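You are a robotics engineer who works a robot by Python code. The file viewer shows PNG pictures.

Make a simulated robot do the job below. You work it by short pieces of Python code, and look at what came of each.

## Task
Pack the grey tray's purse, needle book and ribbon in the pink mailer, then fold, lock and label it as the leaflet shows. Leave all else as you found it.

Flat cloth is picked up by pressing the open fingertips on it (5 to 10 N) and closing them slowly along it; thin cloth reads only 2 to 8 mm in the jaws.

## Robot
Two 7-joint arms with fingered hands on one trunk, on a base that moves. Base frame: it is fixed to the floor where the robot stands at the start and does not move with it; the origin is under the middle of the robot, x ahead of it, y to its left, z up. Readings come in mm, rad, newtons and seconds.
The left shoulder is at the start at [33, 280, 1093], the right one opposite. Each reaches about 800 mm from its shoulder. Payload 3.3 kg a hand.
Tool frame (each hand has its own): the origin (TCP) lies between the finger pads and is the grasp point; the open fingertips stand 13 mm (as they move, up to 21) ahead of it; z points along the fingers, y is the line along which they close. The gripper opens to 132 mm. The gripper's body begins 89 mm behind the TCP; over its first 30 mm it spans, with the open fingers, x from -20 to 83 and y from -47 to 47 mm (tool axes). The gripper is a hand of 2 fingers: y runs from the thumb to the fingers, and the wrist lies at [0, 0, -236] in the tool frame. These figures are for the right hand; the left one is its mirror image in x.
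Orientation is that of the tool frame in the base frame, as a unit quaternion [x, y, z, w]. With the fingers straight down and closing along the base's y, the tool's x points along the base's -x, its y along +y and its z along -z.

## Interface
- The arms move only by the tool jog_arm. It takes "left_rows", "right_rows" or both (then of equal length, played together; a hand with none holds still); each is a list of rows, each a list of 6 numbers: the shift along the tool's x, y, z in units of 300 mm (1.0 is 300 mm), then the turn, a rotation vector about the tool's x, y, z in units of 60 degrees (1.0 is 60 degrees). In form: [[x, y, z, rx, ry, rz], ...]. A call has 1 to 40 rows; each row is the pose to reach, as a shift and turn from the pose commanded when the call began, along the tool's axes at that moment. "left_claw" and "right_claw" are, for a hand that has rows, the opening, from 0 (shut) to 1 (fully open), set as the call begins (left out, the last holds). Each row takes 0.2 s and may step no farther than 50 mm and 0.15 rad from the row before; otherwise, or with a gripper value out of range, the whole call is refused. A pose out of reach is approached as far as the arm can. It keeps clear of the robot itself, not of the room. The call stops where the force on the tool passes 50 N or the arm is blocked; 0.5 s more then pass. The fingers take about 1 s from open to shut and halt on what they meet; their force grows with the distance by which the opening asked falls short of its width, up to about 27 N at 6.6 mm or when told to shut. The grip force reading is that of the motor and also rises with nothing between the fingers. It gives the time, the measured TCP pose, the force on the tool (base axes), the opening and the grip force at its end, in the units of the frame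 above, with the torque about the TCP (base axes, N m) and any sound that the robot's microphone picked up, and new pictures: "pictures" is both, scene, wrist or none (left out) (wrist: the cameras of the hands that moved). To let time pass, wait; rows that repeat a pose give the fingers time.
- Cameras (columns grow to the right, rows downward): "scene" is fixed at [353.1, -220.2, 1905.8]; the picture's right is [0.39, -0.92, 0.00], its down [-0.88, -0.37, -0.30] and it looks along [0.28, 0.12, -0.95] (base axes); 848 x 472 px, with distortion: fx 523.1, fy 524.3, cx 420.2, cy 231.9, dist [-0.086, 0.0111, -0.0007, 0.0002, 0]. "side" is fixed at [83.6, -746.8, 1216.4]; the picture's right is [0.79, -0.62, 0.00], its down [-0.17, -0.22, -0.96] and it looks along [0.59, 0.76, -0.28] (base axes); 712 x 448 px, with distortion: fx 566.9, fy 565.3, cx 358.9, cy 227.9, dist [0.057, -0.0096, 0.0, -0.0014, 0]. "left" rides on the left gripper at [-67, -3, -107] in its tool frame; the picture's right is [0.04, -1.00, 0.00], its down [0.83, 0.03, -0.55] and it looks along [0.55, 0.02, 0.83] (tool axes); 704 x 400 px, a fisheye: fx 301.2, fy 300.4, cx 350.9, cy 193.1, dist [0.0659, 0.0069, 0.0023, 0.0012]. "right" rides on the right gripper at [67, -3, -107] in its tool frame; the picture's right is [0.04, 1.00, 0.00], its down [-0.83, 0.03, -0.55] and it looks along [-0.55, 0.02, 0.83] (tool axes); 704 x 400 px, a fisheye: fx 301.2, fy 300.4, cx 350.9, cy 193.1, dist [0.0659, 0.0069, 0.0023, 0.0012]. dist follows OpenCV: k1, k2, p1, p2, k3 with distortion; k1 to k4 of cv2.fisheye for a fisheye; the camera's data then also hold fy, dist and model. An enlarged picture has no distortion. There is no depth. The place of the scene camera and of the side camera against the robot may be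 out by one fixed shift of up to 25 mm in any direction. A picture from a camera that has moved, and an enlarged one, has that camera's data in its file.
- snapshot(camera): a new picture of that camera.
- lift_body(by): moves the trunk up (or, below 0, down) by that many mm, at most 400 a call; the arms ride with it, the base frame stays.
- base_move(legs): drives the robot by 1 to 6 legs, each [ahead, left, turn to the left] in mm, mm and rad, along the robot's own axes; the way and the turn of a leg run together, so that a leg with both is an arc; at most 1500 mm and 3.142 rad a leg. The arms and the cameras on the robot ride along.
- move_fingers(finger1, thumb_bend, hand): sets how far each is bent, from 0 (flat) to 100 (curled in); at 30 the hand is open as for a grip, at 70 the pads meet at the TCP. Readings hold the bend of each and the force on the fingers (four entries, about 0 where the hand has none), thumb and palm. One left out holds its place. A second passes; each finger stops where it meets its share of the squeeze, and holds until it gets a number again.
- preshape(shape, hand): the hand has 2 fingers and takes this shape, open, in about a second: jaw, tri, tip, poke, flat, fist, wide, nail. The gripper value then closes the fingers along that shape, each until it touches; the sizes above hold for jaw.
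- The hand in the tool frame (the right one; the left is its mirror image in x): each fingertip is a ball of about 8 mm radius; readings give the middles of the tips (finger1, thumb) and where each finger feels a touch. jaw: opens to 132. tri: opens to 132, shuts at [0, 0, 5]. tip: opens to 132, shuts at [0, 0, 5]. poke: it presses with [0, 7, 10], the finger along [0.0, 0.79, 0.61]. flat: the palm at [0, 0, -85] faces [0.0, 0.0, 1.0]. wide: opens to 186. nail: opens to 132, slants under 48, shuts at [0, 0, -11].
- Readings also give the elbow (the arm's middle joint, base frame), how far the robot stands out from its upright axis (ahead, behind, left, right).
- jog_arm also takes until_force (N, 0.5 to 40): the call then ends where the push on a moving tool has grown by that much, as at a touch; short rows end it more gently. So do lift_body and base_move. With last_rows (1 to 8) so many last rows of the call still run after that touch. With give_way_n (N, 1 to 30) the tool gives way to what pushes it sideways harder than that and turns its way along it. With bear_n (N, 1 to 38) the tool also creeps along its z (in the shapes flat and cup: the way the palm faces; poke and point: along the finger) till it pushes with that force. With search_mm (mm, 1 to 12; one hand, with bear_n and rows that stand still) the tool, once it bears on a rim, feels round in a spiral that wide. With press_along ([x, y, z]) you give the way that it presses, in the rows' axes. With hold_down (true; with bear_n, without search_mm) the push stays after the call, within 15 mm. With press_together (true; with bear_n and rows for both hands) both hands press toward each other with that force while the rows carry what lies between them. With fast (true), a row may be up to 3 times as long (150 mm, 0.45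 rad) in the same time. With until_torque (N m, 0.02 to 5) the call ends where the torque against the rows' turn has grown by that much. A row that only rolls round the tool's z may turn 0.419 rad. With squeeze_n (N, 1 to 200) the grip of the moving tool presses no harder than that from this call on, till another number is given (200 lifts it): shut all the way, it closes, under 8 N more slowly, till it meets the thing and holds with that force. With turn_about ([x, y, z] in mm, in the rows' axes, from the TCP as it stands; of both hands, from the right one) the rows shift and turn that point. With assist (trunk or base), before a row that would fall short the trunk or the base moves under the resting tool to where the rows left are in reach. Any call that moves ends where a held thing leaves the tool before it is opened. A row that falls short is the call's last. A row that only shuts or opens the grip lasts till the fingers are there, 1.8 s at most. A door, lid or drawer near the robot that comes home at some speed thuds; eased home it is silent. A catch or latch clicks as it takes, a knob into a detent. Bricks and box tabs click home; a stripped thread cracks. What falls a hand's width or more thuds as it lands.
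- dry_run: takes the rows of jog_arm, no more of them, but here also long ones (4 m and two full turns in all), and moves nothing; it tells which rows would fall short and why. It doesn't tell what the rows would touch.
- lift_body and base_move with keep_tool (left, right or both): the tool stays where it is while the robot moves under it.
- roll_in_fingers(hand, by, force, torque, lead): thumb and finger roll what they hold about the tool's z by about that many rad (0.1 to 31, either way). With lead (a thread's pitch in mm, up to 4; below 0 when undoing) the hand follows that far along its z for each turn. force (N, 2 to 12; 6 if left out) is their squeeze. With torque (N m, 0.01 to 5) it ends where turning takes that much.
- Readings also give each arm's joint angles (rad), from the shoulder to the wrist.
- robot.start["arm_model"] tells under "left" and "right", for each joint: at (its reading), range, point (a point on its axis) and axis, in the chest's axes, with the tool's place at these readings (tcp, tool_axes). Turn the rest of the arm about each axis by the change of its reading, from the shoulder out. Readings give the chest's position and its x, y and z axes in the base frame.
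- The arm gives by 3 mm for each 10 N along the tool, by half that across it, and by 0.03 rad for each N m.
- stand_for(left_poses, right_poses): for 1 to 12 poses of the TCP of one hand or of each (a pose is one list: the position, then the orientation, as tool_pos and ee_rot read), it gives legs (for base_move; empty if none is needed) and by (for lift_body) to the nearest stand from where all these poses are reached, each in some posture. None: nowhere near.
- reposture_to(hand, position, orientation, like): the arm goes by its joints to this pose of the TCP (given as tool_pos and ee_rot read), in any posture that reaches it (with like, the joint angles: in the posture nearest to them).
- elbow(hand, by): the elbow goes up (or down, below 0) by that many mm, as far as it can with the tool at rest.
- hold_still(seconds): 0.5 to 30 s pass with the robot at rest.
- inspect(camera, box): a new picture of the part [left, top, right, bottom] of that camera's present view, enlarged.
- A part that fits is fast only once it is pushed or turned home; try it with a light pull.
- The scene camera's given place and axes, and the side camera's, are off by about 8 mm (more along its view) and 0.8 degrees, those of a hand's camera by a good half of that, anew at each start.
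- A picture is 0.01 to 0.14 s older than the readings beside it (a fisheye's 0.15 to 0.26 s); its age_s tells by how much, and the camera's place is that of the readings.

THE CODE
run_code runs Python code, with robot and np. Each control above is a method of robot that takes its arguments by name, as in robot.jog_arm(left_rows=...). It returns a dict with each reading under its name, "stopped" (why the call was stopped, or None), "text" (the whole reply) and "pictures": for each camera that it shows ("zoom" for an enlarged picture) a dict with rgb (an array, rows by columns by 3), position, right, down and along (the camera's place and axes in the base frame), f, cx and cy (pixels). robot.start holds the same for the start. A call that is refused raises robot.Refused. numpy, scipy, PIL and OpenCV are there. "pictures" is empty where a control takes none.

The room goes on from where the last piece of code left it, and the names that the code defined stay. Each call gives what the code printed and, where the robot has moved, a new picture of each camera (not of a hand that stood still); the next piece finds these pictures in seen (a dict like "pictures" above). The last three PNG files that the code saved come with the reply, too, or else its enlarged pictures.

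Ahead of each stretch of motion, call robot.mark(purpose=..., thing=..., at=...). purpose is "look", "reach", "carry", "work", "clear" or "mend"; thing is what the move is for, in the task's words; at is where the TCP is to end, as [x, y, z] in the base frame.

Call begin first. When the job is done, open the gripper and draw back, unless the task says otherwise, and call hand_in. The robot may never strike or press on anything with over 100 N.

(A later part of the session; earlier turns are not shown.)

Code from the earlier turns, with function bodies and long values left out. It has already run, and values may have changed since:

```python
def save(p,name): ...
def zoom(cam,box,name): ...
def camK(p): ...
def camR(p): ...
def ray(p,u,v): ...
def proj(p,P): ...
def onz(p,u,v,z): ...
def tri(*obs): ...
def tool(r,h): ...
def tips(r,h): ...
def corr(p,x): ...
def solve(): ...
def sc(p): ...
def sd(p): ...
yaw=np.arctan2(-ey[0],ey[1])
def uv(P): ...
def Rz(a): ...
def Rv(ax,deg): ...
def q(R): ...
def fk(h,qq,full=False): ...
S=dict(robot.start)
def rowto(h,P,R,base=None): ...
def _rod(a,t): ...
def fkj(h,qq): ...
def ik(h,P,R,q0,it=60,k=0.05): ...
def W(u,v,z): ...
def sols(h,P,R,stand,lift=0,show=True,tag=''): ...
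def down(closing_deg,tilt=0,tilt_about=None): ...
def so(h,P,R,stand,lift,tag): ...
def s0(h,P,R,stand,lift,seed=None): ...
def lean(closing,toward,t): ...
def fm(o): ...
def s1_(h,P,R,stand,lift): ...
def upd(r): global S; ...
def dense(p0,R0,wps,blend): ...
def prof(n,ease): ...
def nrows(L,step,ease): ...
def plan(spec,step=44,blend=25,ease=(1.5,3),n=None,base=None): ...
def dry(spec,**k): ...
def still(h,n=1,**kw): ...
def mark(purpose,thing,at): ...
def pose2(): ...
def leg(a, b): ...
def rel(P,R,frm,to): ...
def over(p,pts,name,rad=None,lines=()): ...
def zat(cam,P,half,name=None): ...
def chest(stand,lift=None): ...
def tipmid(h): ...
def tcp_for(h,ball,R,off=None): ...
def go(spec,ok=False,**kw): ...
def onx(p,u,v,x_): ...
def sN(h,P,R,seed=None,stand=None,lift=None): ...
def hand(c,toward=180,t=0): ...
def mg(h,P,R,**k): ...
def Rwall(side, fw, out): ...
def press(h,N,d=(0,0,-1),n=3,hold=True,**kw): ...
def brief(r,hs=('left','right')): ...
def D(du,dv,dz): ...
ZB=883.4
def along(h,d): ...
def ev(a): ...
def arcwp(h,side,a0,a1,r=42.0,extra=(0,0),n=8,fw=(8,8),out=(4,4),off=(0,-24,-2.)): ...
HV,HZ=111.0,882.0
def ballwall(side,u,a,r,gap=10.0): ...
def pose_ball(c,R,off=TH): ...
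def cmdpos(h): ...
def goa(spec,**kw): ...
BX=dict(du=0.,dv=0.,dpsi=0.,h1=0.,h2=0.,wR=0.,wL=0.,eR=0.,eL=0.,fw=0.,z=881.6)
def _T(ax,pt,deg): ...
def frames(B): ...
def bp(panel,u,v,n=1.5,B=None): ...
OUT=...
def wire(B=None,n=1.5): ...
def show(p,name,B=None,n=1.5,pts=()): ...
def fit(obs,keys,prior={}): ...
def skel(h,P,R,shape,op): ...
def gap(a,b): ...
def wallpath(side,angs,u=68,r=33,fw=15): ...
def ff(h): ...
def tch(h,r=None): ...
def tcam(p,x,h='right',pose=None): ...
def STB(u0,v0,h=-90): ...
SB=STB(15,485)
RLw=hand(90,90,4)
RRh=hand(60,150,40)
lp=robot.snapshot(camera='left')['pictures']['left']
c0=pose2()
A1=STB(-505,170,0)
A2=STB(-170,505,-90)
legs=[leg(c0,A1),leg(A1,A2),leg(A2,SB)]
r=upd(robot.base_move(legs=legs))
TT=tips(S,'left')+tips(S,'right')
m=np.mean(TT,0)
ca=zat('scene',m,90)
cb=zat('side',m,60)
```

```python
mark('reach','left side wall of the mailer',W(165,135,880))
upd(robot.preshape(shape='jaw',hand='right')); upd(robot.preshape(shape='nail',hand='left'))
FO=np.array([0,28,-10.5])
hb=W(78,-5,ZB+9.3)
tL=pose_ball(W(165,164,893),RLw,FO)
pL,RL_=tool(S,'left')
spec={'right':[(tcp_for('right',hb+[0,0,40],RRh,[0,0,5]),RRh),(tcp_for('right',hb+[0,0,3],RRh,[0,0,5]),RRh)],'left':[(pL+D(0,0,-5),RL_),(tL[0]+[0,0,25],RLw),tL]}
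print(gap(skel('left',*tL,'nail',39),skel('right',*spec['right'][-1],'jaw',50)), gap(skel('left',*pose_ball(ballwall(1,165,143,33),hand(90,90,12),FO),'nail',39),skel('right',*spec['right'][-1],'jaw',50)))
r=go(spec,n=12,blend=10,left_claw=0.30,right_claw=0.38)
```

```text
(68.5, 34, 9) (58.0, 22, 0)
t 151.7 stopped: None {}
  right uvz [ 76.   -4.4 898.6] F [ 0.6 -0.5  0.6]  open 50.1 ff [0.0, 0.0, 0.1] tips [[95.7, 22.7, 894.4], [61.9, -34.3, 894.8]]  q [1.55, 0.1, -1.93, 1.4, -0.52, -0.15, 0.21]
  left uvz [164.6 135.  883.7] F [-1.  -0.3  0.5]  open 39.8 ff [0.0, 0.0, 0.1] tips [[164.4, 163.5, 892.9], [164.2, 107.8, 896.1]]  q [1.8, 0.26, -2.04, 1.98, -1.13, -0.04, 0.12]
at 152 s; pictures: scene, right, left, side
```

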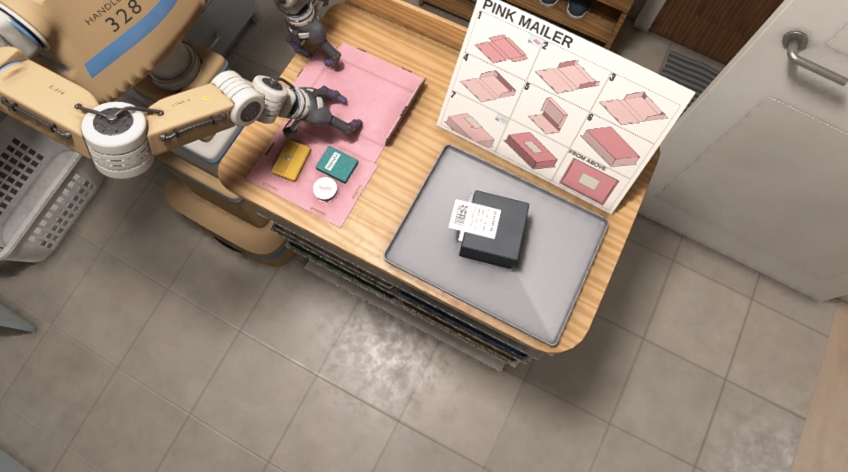

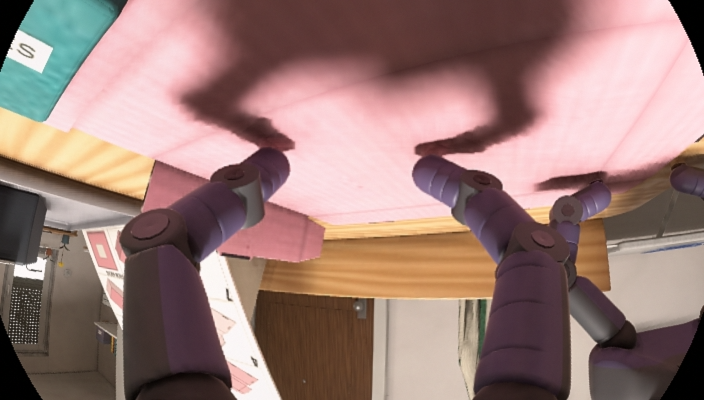

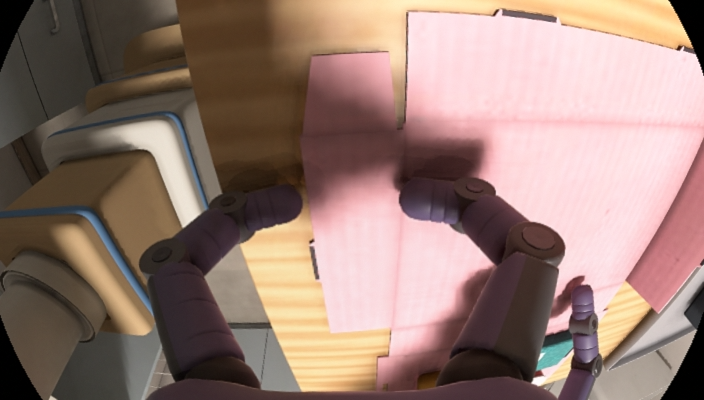

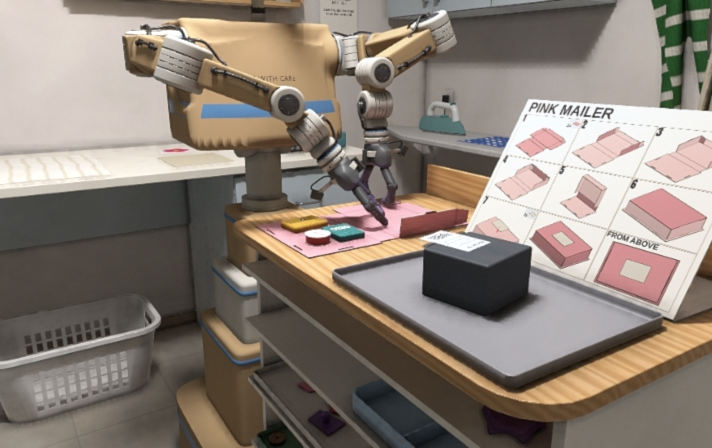

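```python
hb=W(102,-18,ZB+9.3); UL=152
pH=(tcp_for('right',hb+[0,0,1.5],RRh),RRh)
print(gap(skel('left',*pose_ball(ballwall(1,UL,143,33),hand(90,90,12),FO),'nail',39),skel('right',*pH,'jaw',50)))
mark('work','lid panel of the mailer',pH[0])
r=go({'right':[(pH[0]+D(-10,5,3),RRh),pH],'left':[pose_ball(W(UL,163.5,891.5),RLw,FO)]},step=12,blend=3,ease=(1,2))
press('right',24,n=5)
pL,RL_=tool(S,'left')
mark('work','left side wall of the mailer',W(UL,128,880))
r=go({'left':[(pL+D(0,0,-8),RLw)]},step=1.5,ease=(0,0),until_force=2)
pL,RL_=tool(S,'left')
r=go({'left':[(pL+D(0,-13,0),RL_)]},step=1.6,ease=(0,0),until_force=10.5,bear_n=2,press_along=along('left',(0,0,-1)))
brief(r,['right']); print('cmd',uv(cmdpos('left')))
cc=zoom('left',[240,130,380,270],'c.png')
```

```text
(26.4, 24, 4)
t 153.1 stopped: None {}
  right uvz [ 98.5 -15.1 897.7] F [-0.  -0.6  0.1]  open 50.1 ff [0.1, 0.0, 0.0] tips [[117.9, 12.1, 893.6], [84.7, -45.3, 893.8]]  q [1.54, 0.0, -1.92, 1.25, -0.53, -0.09, 0.19]
  left uvz [152.2 135.6 883.1] F [0.9 0.4 0.2]  open 39.8 ff [0.1, 0.0, 0.0] tips [[151.9, 164.1, 892.3], [152.0, 108.4, 895.5]]  q [1.8, 0.22, -2.02, 1.95, -1.13, -0.03, 0.14]
t 154.4 stopped: None {}
  right uvz [ 97.5 -14.6 896.2] F [-3.6  3.1 25.2] mean [-2.71, 2.48, 17.83] open 50.8 ff [14.0, 11.2, 0.0] tips [[117.0, 12.6, 892.1], [83.2, -45.3, 893.5]] touch [[118.5, 10.8, 882.8], [83.8, -49.8, 881.8]] q [1.52, 0.01, -1.93, 1.24, -0.51, -0.09, 0.17]
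t 156.0 stopped: stopped in row 5 (left hand): the force on the tool changed by as much as was asked; the commanded pose now lies on the row's line, as far along as the tool got {}
  left uvz [151.6 136.1 879.1] F [-0.9  0.6  0.8]  open 40.1 ff [0.5, 0.0, 0.0] tips [[151.6, 164.6, 888.3], [151.3, 108.9, 891.4]] touch [[154.2, 160.3, 880.4], None] q [1.78, 0.22, -2.03, 1.94, -1.12, -0.04, 0.12]
t 158.3 stopped: None {}
  left uvz [151.2 125.5 881. ] F [-0.7  6.3  4. ]  open 44.9 ff [7.2, 0.1, 0.1] tips [[151.7, 158.3, 887.9], [150.8, 98.2, 893.2]] touch [[151.1, 154.6, 881.6], None] q [1.78, 0.22, -2.03, 1.88, -1.12, -0.0, 0.07]
t 158.3 stopped: None {}
  right uvz [ 97.4 -14.4 896.5] F [-2.9  4.4 24.8]  open 49.2 ff [13.9, 10.9, 0.0] tips [[117.0, 12.8, 892.5], [84.5, -45.0, 893.0]] touch [[118.9, 11.1, 882.1], [82.9, -49.1, 883.0]] q [1.52, 0.01, -1.93, 1.23, -0.51, -0.08, 0.17]
cmd [152.5 122.4 879.6]
at 158 s; pictures: scene, right, left, side, c.png
```

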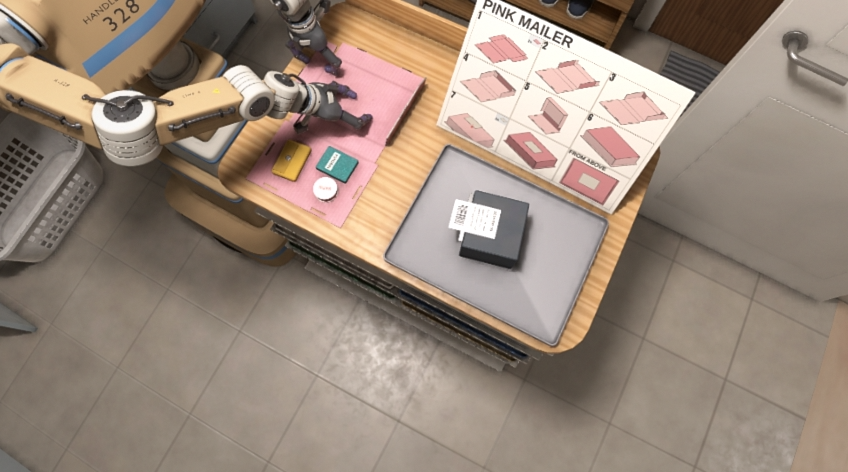

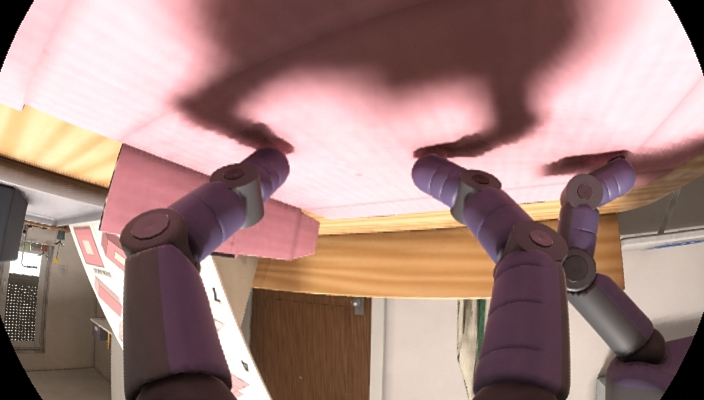

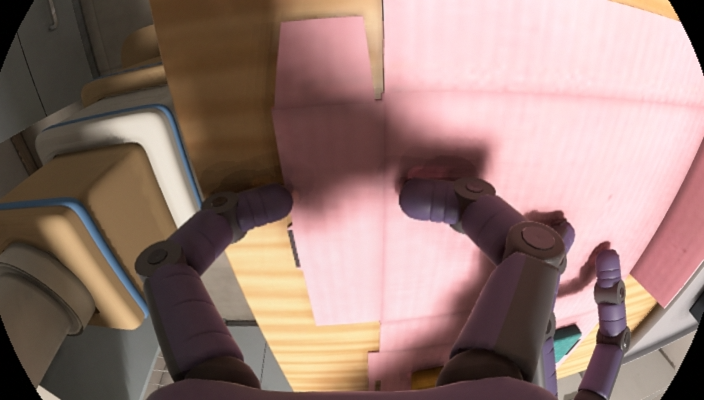

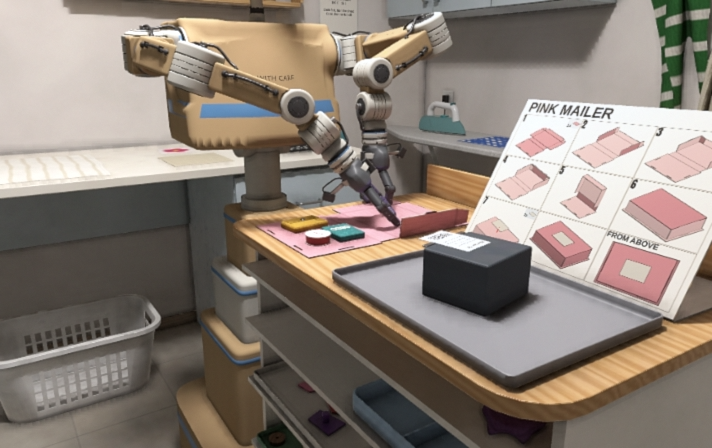

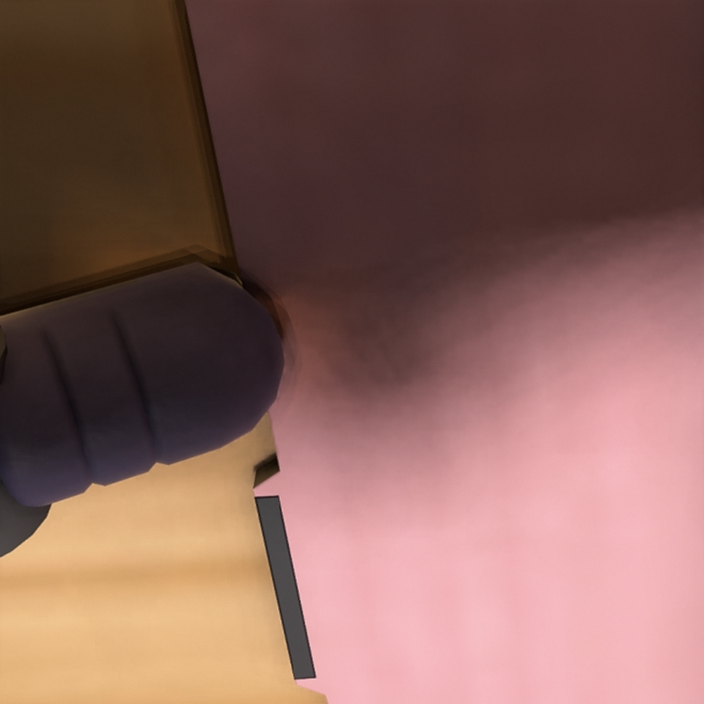

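```python
pL,RL_=tool(S,'left')
path=[(3.0,1.0),(5.5,8),(8,15),(10.5,21),(13,25),(15.5,28.5),(18,31),(20,33)]
mark('work','left side wall of the mailer',pL+D(0,-20,33))
r=go({'left':[(pL+D(0,-d[0],d[1]),RL_) for d in path]},step=3.5,ease=(1,1),blend=0,hold=1)
brief(r,['right']); print('cmd',uv(cmdpos('left')))
```

```text
t 162.2 stopped: None {}
  left uvz [152.  102.  913.4] F [-0.1 -0.  -0.8]  open 38.7 ff [0.0, 0.1, 0.0] tips [[152.3, 130.1, 921.6], [151.7, 74.8, 925.7]]  q [1.86, 0.23, -2.0, 1.83, -1.16, 0.09, 0.02]
t 162.2 stopped: None {}
  right uvz [ 98.6 -19.5 897.4] F [-2.3 -5.  24.9]  open 49.8 ff [16.0, 8.4, 0.1] tips [[118.3, 7.6, 893.3], [85.4, -50.0, 894.0]] touch [[120.6, 6.1, 883.3], [84.4, -53.7, 883.0]] q [1.52, 0.01, -1.93, 1.23, -0.5, -0.09, 0.17]
cmd [152.5 102.8 912.6]
at 162 s; pictures: scene, right, left, side
```

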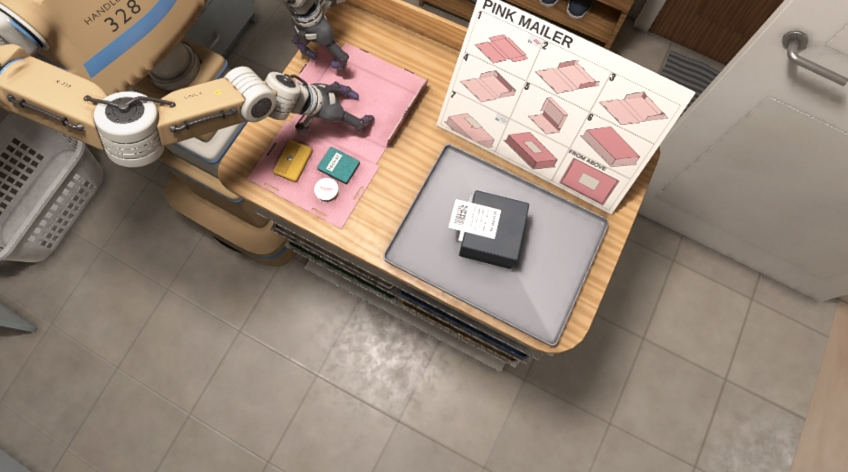

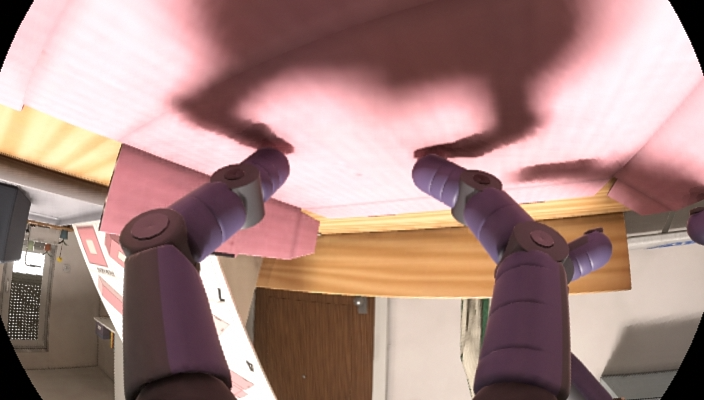

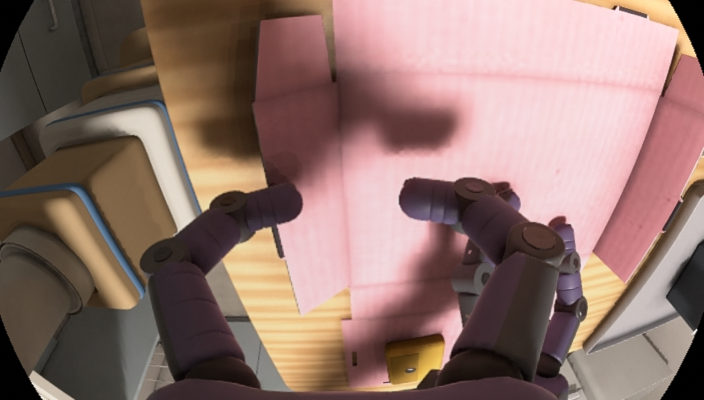

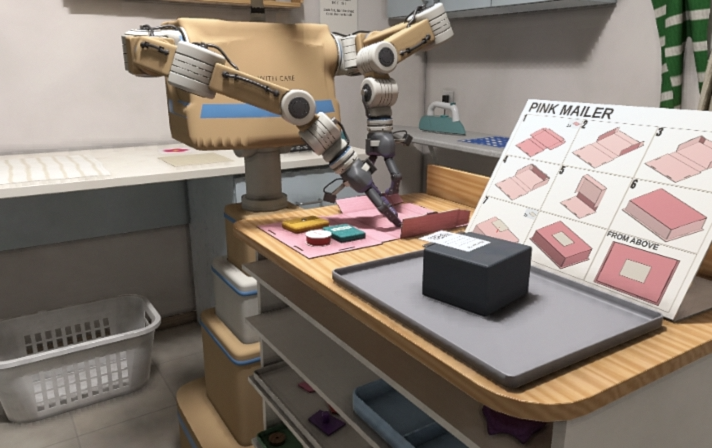

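```python
ca=zat('scene',W(20,0,885),150,'a.png')
cb=zat('side',W(40,0,890),115,'b.png')
cb2=zat('side',W(130,120,900),45,'c.png')
```

```text
at 162 s; pictures: a.png, b.png, c.png
```

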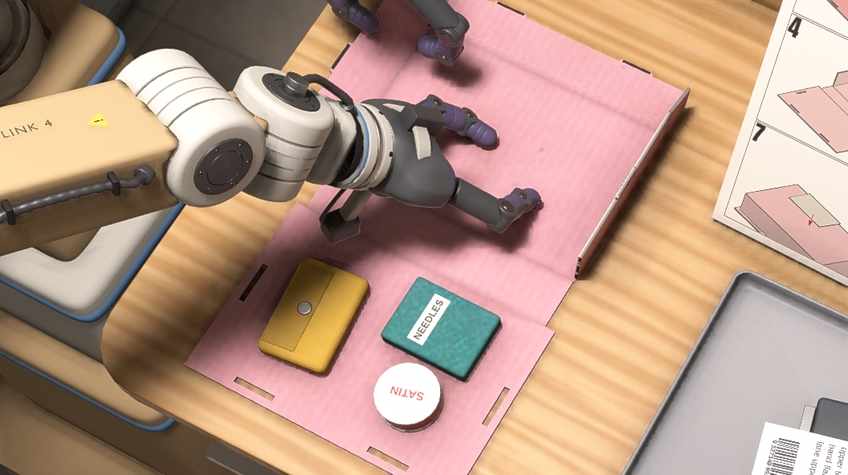

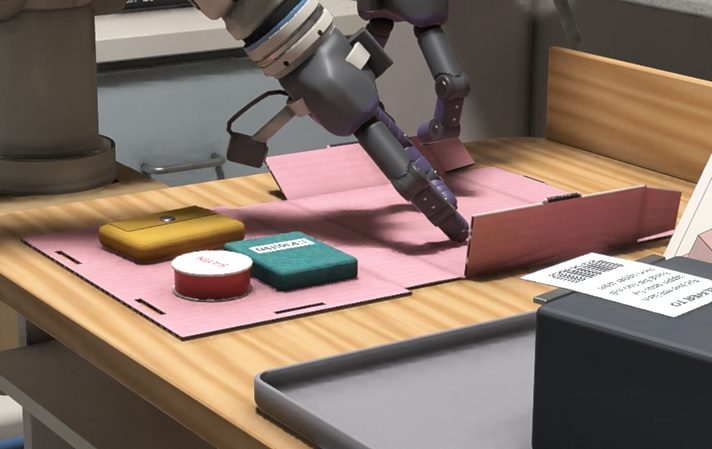

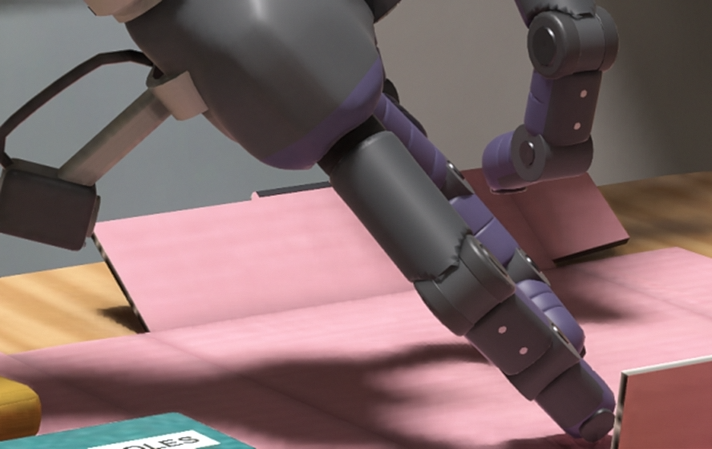

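```python
BX['wL']=35
fit([(ca,(186,364),('base',-160.6,119.7,1.5)),(ca,(554,332),('base',0,-119.7,1.5)),(ca,(623,60),('front',242.3,-47.3,1.5)),(ca,(652,73),('front',242.3,-73.3,1.5)),(ca,(296,204),('base',0,119.7,1.5)),
     (cb,(181,336),('base',-160.6,-119.7,1.5)),(cb,(20,239),('base',-160.6,119.7,1.5)),(cb2,(97,223),('wL',47.5,153.8,1.5)),(cb2,(627,238),('eL',224.4,117.7,1.5)),(cb2,(586,171),('eL',224.4,146,1.5)),
     (cb,(473,216),('wR',47.5,-153.8,-1.5)),(cb,(646,187),('wR',193,-153.8,-1.5))],['du','dv','dpsi','wL','wR'])
```

```text
{'du': 0.7, 'dv': -2.1, 'dpsi': -0.6, 'wL': 38.1, 'wR': 83.9} res mm [-1.0, 0.7, 0.9, 0.0, 0.2, -0.1, -1.2, -0.3, 0.6, -0.8, 0.6, 0.8, 0.3, -0.9, -1.6, -0.4, 0.9, 0.6, 0.9, 0.1, -0.6, 1.1, -0.3, 0.3]
at 162 s; pictures: none, as the robot has not moved
```

```python
def LID(u,v,z):
    "point in the flat blank's axes; z is the height in the room"
    P=bp('base',u,v,0); P[2]=z; return P
def ballw(side,u,a,r,gap_=10.0):
    a=np.radians(a); d=r*ev(a)+gap_*np.array([-np.sin(a),-np.cos(a)]); return LID(u,side*(HV-d[0]),HZ+d[1])
def lw(angs,r=33): return [pose_ball(ballw(1,UL,a,min(r,28+(a-42)*0.12)),hand(90,90,np.interp(a,[110,150,170],[4,13,16])),FO) for a in angs]
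mark('work','left side wall of the mailer',lw([145])[0][0])
wp=[pose_ball(LID(UL,150,925),RLw,FO),pose_ball(LID(UL,161,914),RLw,FO),pose_ball(LID(UL,160,898),RLw,FO),pose_ball(LID(UL,150,893),RLw,FO)]+lw(np.linspace(46,136,12))
r=go({'left':wp},step=9,ease=(1,2),blend=2)
r=go({'left':lw(np.linspace(142,166,5))},step=2.5,ease=(0,0),blend=0,until_force=8)
brief(r,['right'])
cb2=zat('side',W(130,100,900),45,'c.png')
```

```text
t 166.3 stopped: None {}
  left uvz [154.4  62.8 906.6] F [-1.5  2.1  2.9]  open 37.3 ff [2.6, 0.1, 0.0] tips [[154.7, 89.7, 913.6], [153.9, 37.1, 921.8]] touch [[153.6, 83.3, 906.2], None] q [1.85, 0.22, -2.04, 1.75, -1.11, -0.0, -0.04]
t 168.4 stopped: stopped in row 8 (left hand): the force on the tool changed by as much as was asked; the commanded pose now lies on the row's line, as far along as the tool got {}
  left uvz [154.6  56.1 907.4] F [1.  3.2 5.7]  open 39.3 ff [6.7, 0.1, 0.0] tips [[154.5, 85.4, 911.1], [154.4, 31.0, 923.5]] touch [[151.7, 79.4, 904.4], None] q [1.85, 0.21, -2.04, 1.76, -1.11, -0.04, -0.03]
t 168.4 stopped: stopped in row 8 (left hand): the force on the tool changed by as much as was asked; the commanded pose now lies on the row's line, as far along as the tool got {}
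  right uvz [ 98.4 -19.4 897.4] F [-2.4 -4.3 23.9]  open 50.0 ff [15.2, 8.7, 0.1] tips [[118.2, 7.5, 893.3], [84.2, -49.7, 893.5]] touch [[119.6, 5.6, 883.7], [84.8, -53.6, 884.1]] q [1.52, 0.01, -1.93, 1.23, -0.5, -0.09, 0.18]
at 169 s; pictures: scene, left, side, c.png
```

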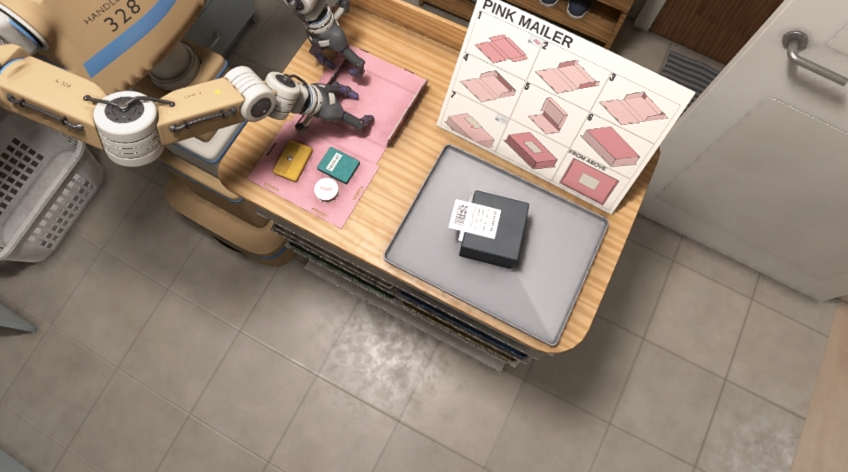

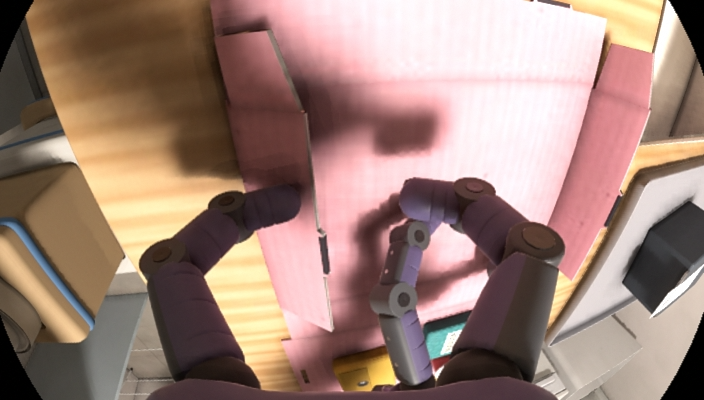

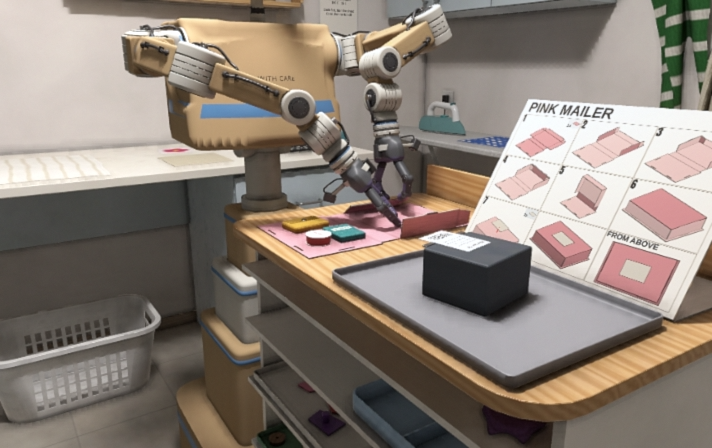

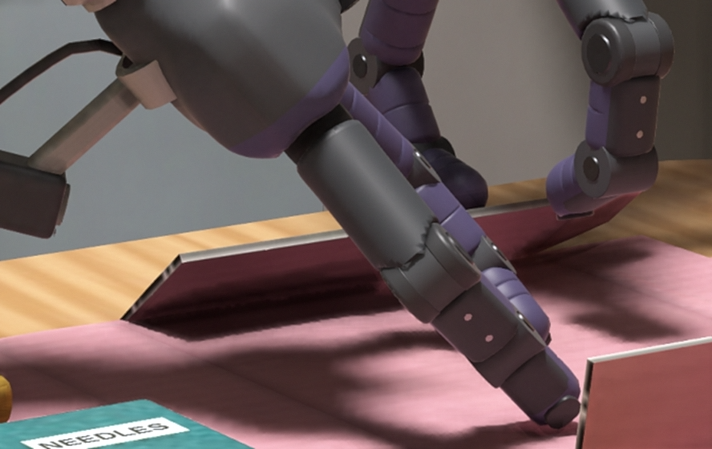

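```python
BX['wL']=141
fit([(cb2,(181,254),('wL',47.5,153.8,-1.5)),(cb2,(183,263),('wL',47.5,153.8,1.5))],['wL'])
r=press('left',14,d=D(0,-0.5,-0.87),n=9,hold=False)
cb2=zat('side',W(130,100,900),45,'a.png')
r=goa({'left':lw(np.linspace(136,74,7))},step=12,ease=(1,2),blend=0)
cb3=zat('side',W(130,100,900),45,'b.png')
ca=zat('scene',W(120,100,900),70,'c.png')
```

```text
{'wL': 141.6} res mm [-1.3, 0.4, -0.9, 0.5]
t 170.7 stopped: None {}
  left uvz [154.4  54.3 903.8] F [ 2.7  7.8 12.3] mean [1.67, 6.36, 9.24] open 39.3 ff [14.8, 0.0, 0.0] tips [[153.2, 83.4, 908.9], [154.1, 29.1, 919.9]] touch [[152.7, 78.6, 901.4], None] q [1.84, 0.21, -2.05, 1.74, -1.1, -0.04, -0.04]
t 172.6 stopped: None {}
  left uvz [155.3  96.2 901.6] F [ 0.5 -0.6  0.4]  open 39.6 ff [0.1, 0.0, 0.1] tips [[154.1, 124.5, 910.4], [155.0, 69.2, 914.3]]  q [1.83, 0.23, -2.01, 1.81, -1.15, 0.05, 0.0]
at 173 s; pictures: scene, left, side, a.png, b.png, c.png
```

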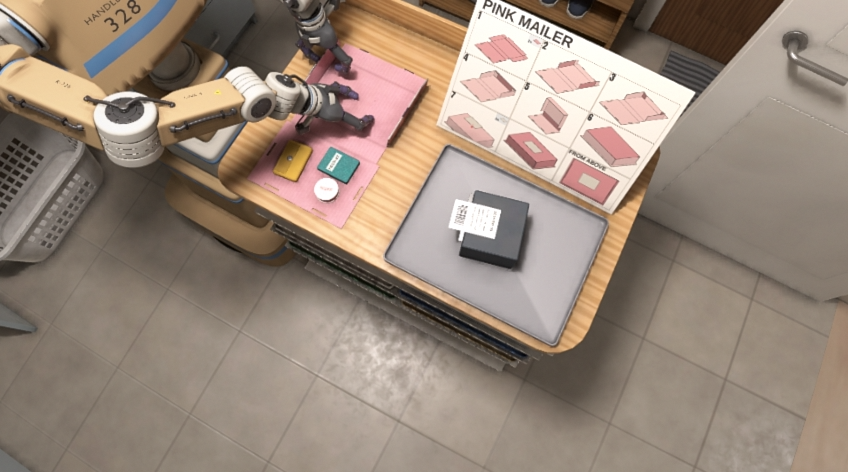

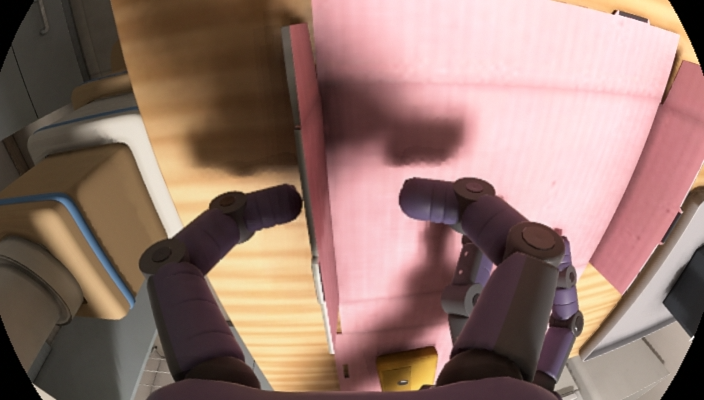

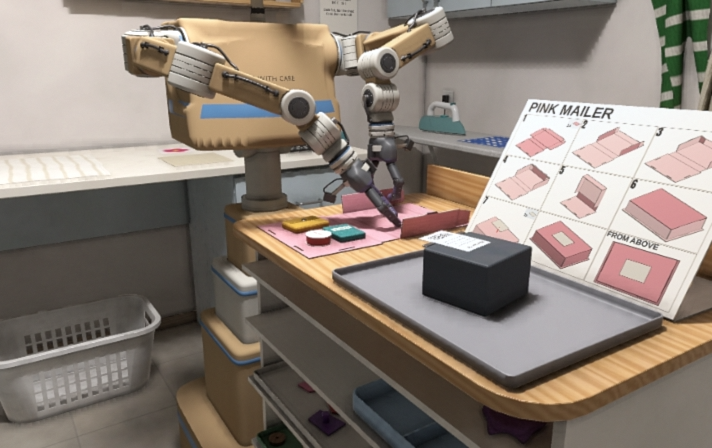

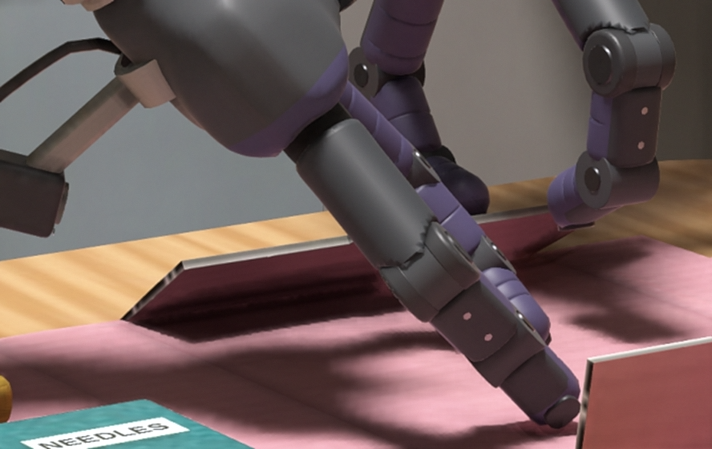

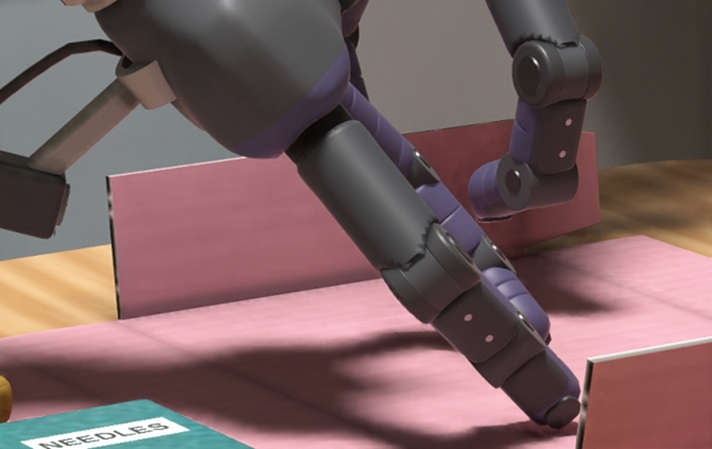

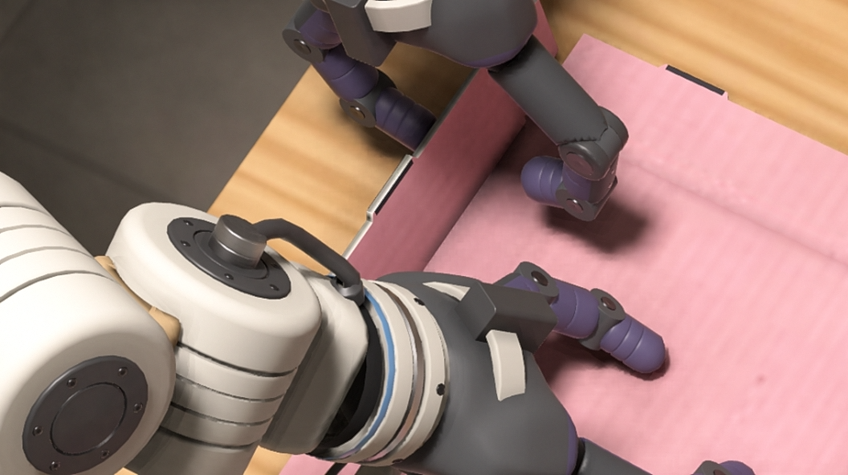

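```python
fit([(cb2,(183,261),('wL',47.5,153.8,-1.5)),(cb2,(185,269),('wL',47.5,153.8,1.5))],['wL'])
BX['wL']=88
fit([(cb3,(111,177),('wL',47.5,153.8,1.5)),(cb3,(120,318),('wL',47.5,111.3,1.5)),(cb3,(595,132),('eL',224.4,146,1.5)),(ca,(408,157),('wL',133.5,157.3,0)),(ca,(370,213),('wL',106.5,157.3,0)),(ca,(584,34),('front',239,110.7,1.5)),(ca,(668,66),('front',242.3,73.3,1.5))],['wL'])
def inb(P,panel='base'): return (np.linalg.inv(frames(BX)[panel])@np.r_[P,1])[:3]
print(inb(onz(ca,408,157,926)),inb(onz(ca,370,213,926)),inb(onz(ca,584,34,882.3)))
```

```text
{'wL': 144.3} res mm [-1.3, 0.1, -0.9, 0.6]
{'wL': 81.0} res mm [-0.6, 0.7, 0.3, 1.7, 1.3, 1.4, -0.4, 0.5, -0.3, -0.2, -0.2, 0.1, 0.1, -0.1]
[134.4 118.6  45.2] [106.7 118.2  45.2] [239.3 110.6   1.5]
at 173 s; pictures: none, as the robot has not moved
```

```python
r=go({'left':lw(np.linspace(84,150,8))},step=11,ease=(1,2),blend=0)
r=press('left',15,d=D(0,-0.5,-0.87),n=24,hold=False)
cb2=zat('side',W(130,100,900),45,'a.png')
r=goa({'left':lw(np.linspace(136,74,7))},step=12,ease=(1,2),blend=0)
cb3=zat('side',W(130,100,900),45,'b.png')
ca=zat('scene',W(120,100,900),70,'c.png')
```

```text
t 174.8 stopped: None {}
  left uvz [153.3  56.7 904.4] F [1.1 6.9 4.9]  open 41.5 ff [8.0, 0.0, 0.0] tips [[152.9, 88.6, 909.0], [152.8, 31.6, 920.5]] touch [[151.3, 81.4, 902.1], None] q [1.83, 0.21, -2.03, 1.75, -1.12, -0.06, -0.04]
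t 179.9 stopped: None {}
  left uvz [152.4  56.  903.5] F [ 0.1 13.5  9.1] mean [1.03, 12.31, 9.62] open 39.4 ff [15.1, 0.1, 0.0] tips [[152.9, 85.0, 908.7], [152.0, 30.7, 919.4]] touch [[150.3, 79.5, 901.3], None] q [1.82, 0.21, -2.03, 1.74, -1.12, -0.05, -0.05]
t 181.8 stopped: None {}
  left uvz [154.3  98.2 899.9] F [ 0.2  0.1 -0.4]  open 36.7 ff [0.0, 0.1, 0.0] tips [[154.1, 125.8, 908.4], [154.2, 71.2, 912.7]]  q [1.81, 0.24, -2.0, 1.81, -1.16, 0.04, 0.0]
at 182 s; pictures: scene, side, a.png, b.png, c.png
```

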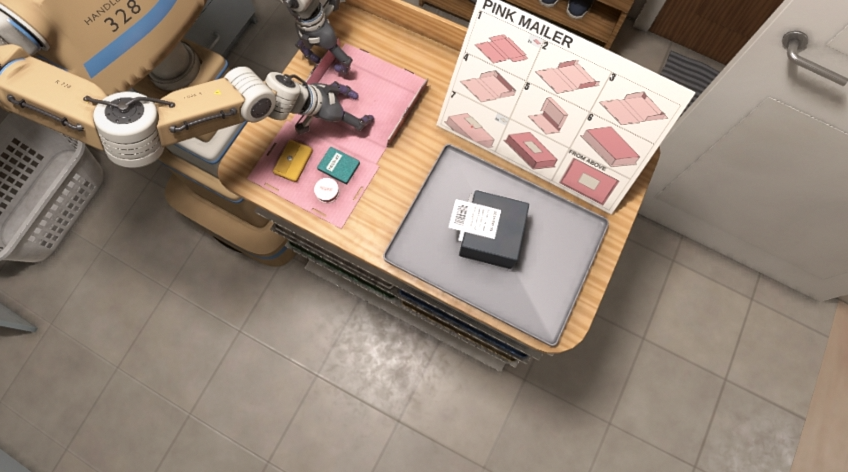

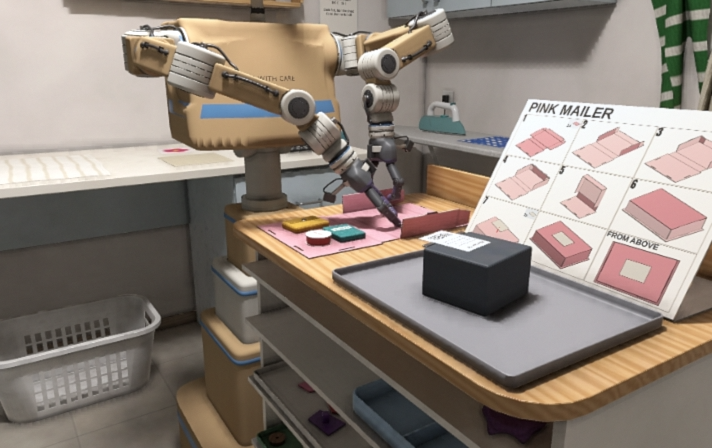

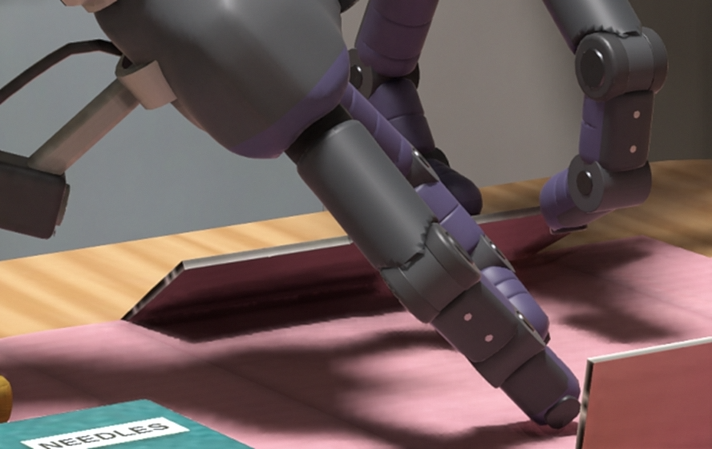

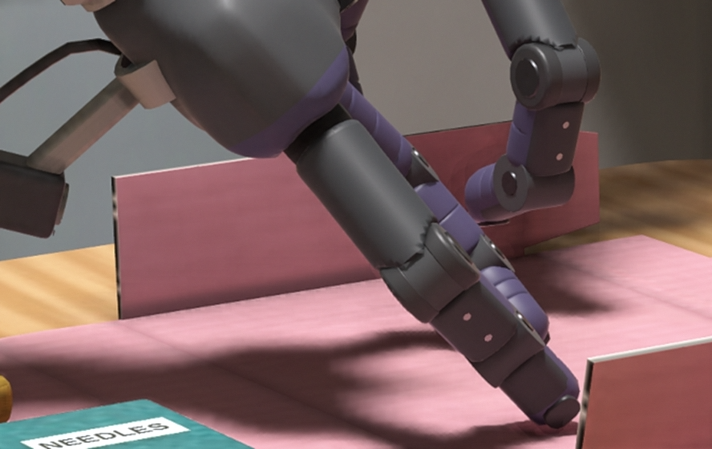

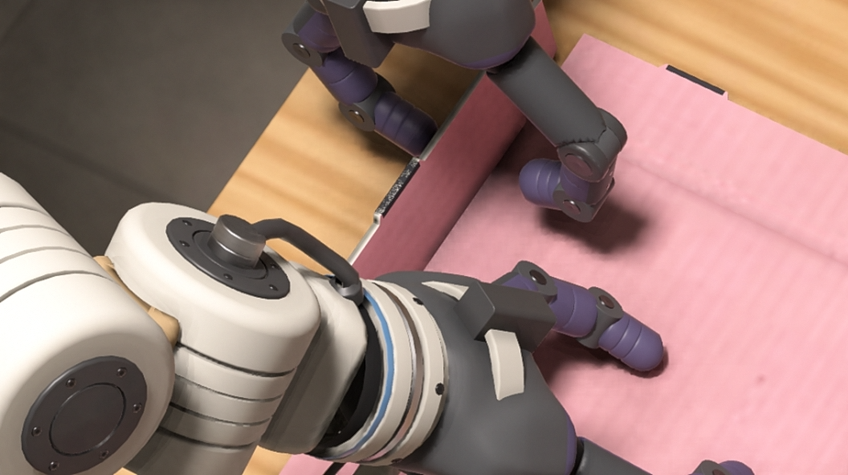

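```python
BX['wL']=84.3; BX['wR']=84.3
def ear_path(s,phis,tilt=0,toward=None,z=14,r=22,start=True):
    out=[]
    for ph in phis:
        a=np.radians(ph); g=10.0 if ph>=0 else 10
        f=np.array([193,112.6])+r*np.array([np.cos(a),-np.sin(a)])+g*np.array([np.sin(a),np.cos(a)])
        c=np.degrees(np.arcsin(np.clip((124.0-f[1])/55,0.08,0.9)))
        if ph>100: c=max(c,np.degrees(np.arcsin((124.0-88.7)/55))-(ph-100)*0.10)
        c=-s*c+BX['dpsi']
        R=hand(c,(c+90 if toward is None else toward),tilt)
        out.append(pose_ball(LID(f[0],s*f[1],883.4+z),R,FO))
    return out
def panel_pts(names,step=4):
    F=frames(BX); pts=[]
    for k in names:
        o=np.array(OUT[k]); 
        for u_ in np.arange(o[:,0].min(),o[:,0].max()+.1,step):
            for v_ in np.linspace(o[:,1].min(),o[:,1].max(),max(3,int(np.ptp(o[:,1])/step))): pts.append((F[k]@[u_,v_,1.5,1])[:3])
    return np.array(pts),np.full(len(pts),1.5)
LEAF=np.array([W(150+f*123,-184-f*6-k,880+f*267) for f in np.linspace(0,1,40) for k in(0,15,30)]); LEAF=(LEAF,np.full(len(LEAF),2.))
Rs=skel('right',*tool(S,'right'),'jaw',50)
for s,tilt,tw in((1,0,None),(-1,18,100),(-1,22,100),(-1,20,120)):
    wl=panel_pts(['wL' if s>0 else 'wR'])
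    for ph,(P_,R_) in zip((-10,45,90,145),ear_path(s,(-10,45,90,145),tilt,tw)):
        sk=skel('left',P_,R_,'nail',39)
        print(s,tilt,tw,ph,inb(P_),'thumb',inb(P_+R_@[0,-28,-10.5]),'wall',gap(sk,wl)[:2],'leaf',gap(sk,LEAF)[0],'right',gap(sk,Rs)[0],'low',round((sk[0][:,2]-sk[1]).min()-883.4,1),mg('left',P_,R_))
```

```text
1 0 None -10 [185.  128.5   6.1] thumb [157.1 130.7  16.6] wall (5.4, 32) leaf 221.5 right 71.6 low 5.0 0.41(-1.7)
1 0 None 45 [189.5 114.2   6.1] thumb [163.4 124.4  16.6] wall (2.2, 21) leaf 214.5 right 62.8 low 5.0 0.41(-2.0)
1 0 None 90 [180.8 107.6   6.1] thumb [158.5 124.6  16.6] wall (2.3, 21) leaf 223.1 right 46.0 low 5.0 0.42(-2.3)
1 0 None 145 [158.  108.2   6.1] thumb [135.3 124.6  16.6] wall (2.3, 21) leaf 228.1 right 28.6 low 5.0 0.43(-2.3)
-1 18 100 -10 [ 185.6 -131.8    5.7] thumb [ 157.2 -131.    14.8] wall (-5.0, 34) leaf 13.2 right 68.1 low 3.2 0.32(2.4)
-1 18 100 45 [ 190.1 -117.2    8.2] thumb [ 163.3 -123.9   19.8] wall (-0.3, 32) leaf 16.4 right 77.7 low 5.0 0.31(2.5)
-1 18 100 90 [ 181.2 -110.2   10.5] thumb [ 158.3 -123.4   24.4] wall (0.6, 21) leaf 31.0 right 85.9 low 5.1 0.29(-1.7)
-1 18 100 145 [ 158.5 -110.8   10.3] thumb [ 135.1 -123.4   24. ] wall (0.6, 21) leaf 34.1 right 74.3 low 5.1 0.18(-1.6)
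-1 22 100 -10 [ 185.8 -132.6    5.8] thumb [ 157.2 -131.2   14.4] wall (-7.7, 34) leaf 19.7 right 65.3 low 2.8 0.35(2.5)
-1 22 100 45 [ 190.2 -117.7    8.8] thumb [ 163.3 -123.6   20.4] wall (-2.3, 32) leaf 24.9 right 75.5 low 5.0 0.38(-2.0)
-1 22 100 90 [ 181.3 -110.6   11.6] thumb [ 158.2 -122.8   26. ] wall (-0.4, 21) leaf 39.5 right 84.7 low 5.1 0.39(-1.7)
-1 22 100 145 [ 158.6 -111.2   11.3] thumb [ 135.  -122.9   25.5] wall (-0.2, 21) leaf 42.7 right 73.9 low 5.1 0.30(-1.7)
-1 20 120 -10 [ 187.2 -132.2    2.5] thumb [ 157.9 -132.     8.2] wall (-6.9, 36) leaf 21.1 right 64.5 low -3.3 0.26(2.2)
-1 20 120 45 [ 191.5 -117.6    5.2] thumb [ 163.7 -124.8   13.5] wall (-1.6, 36) leaf 19.0 right 73.4 low 1.9 0.30(2.5)
-1 20 120 90 [ 182.5 -110.5    7.9] thumb [ 158.3 -124.3   18.8] wall (1.9, 21) leaf 31.7 right 79.9 low 5.0 -0.04(-1.5)
-1 20 120 145 [ 159.8 -111.1    7.6] thumb [ 135.2 -124.3   18.3] wall (1.9, 21) leaf 39.2 right 63.4 low 5.0 -0.19(-1.4)
at 182 s; pictures: none, as the robot has not moved
```

```python
pL,RL_=tool(S,'left')
ep=ear_path(1,[-22,-5,15,35,55,75,90,105,120,133,145])
mark('work','left ear of the mailer',ep[-1][0])
wp=[(pL+D(0,0,38),RL_),(ep[0][0]+D(-5,0,52),ep[0][1]),(ep[0][0]+D(0,2,15),ep[0][1]),ep[0]]
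r=go({'left':wp},step=44,blend=12,ease=(1.5,3))
r=go({'left':ep[1:]},step=9,blend=2,ease=(1,3),hold=2)
cc=zoom('left',[200,60,480,340],'c.png')
ca=zat('scene',W(180,100,900),70,'a.png')
```

```text
t 185.7 stopped: None {}
  left uvz [183.5 126.8 886.9] F [-0.3 -0.3  0.5]  open 36.7 ff [0.0, 0.1, 0.0] tips [[210.2, 124.5, 897.8], [155.6, 129.5, 897.3]]  q [1.9, 0.28, -2.17, 1.91, -1.0, 0.12, -1.64]
t 192.0 stopped: None {}
  left uvz [160.8 104.4 886.9] F [ 1.4 -0.6  0.6] mean [1.94, -0.75, 0.29] open 39.3 ff [1.7, 0.0, 0.0] tips [[183.4, 87.3, 897.6], [138.6, 121.5, 897.4]] touch [[178.7, 92.7, 896.3], None] q [1.89, 0.18, -2.18, 1.77, -0.97, 0.18, -2.22]
at 192 s; pictures: scene, right, left, side, c.png, a.png
```

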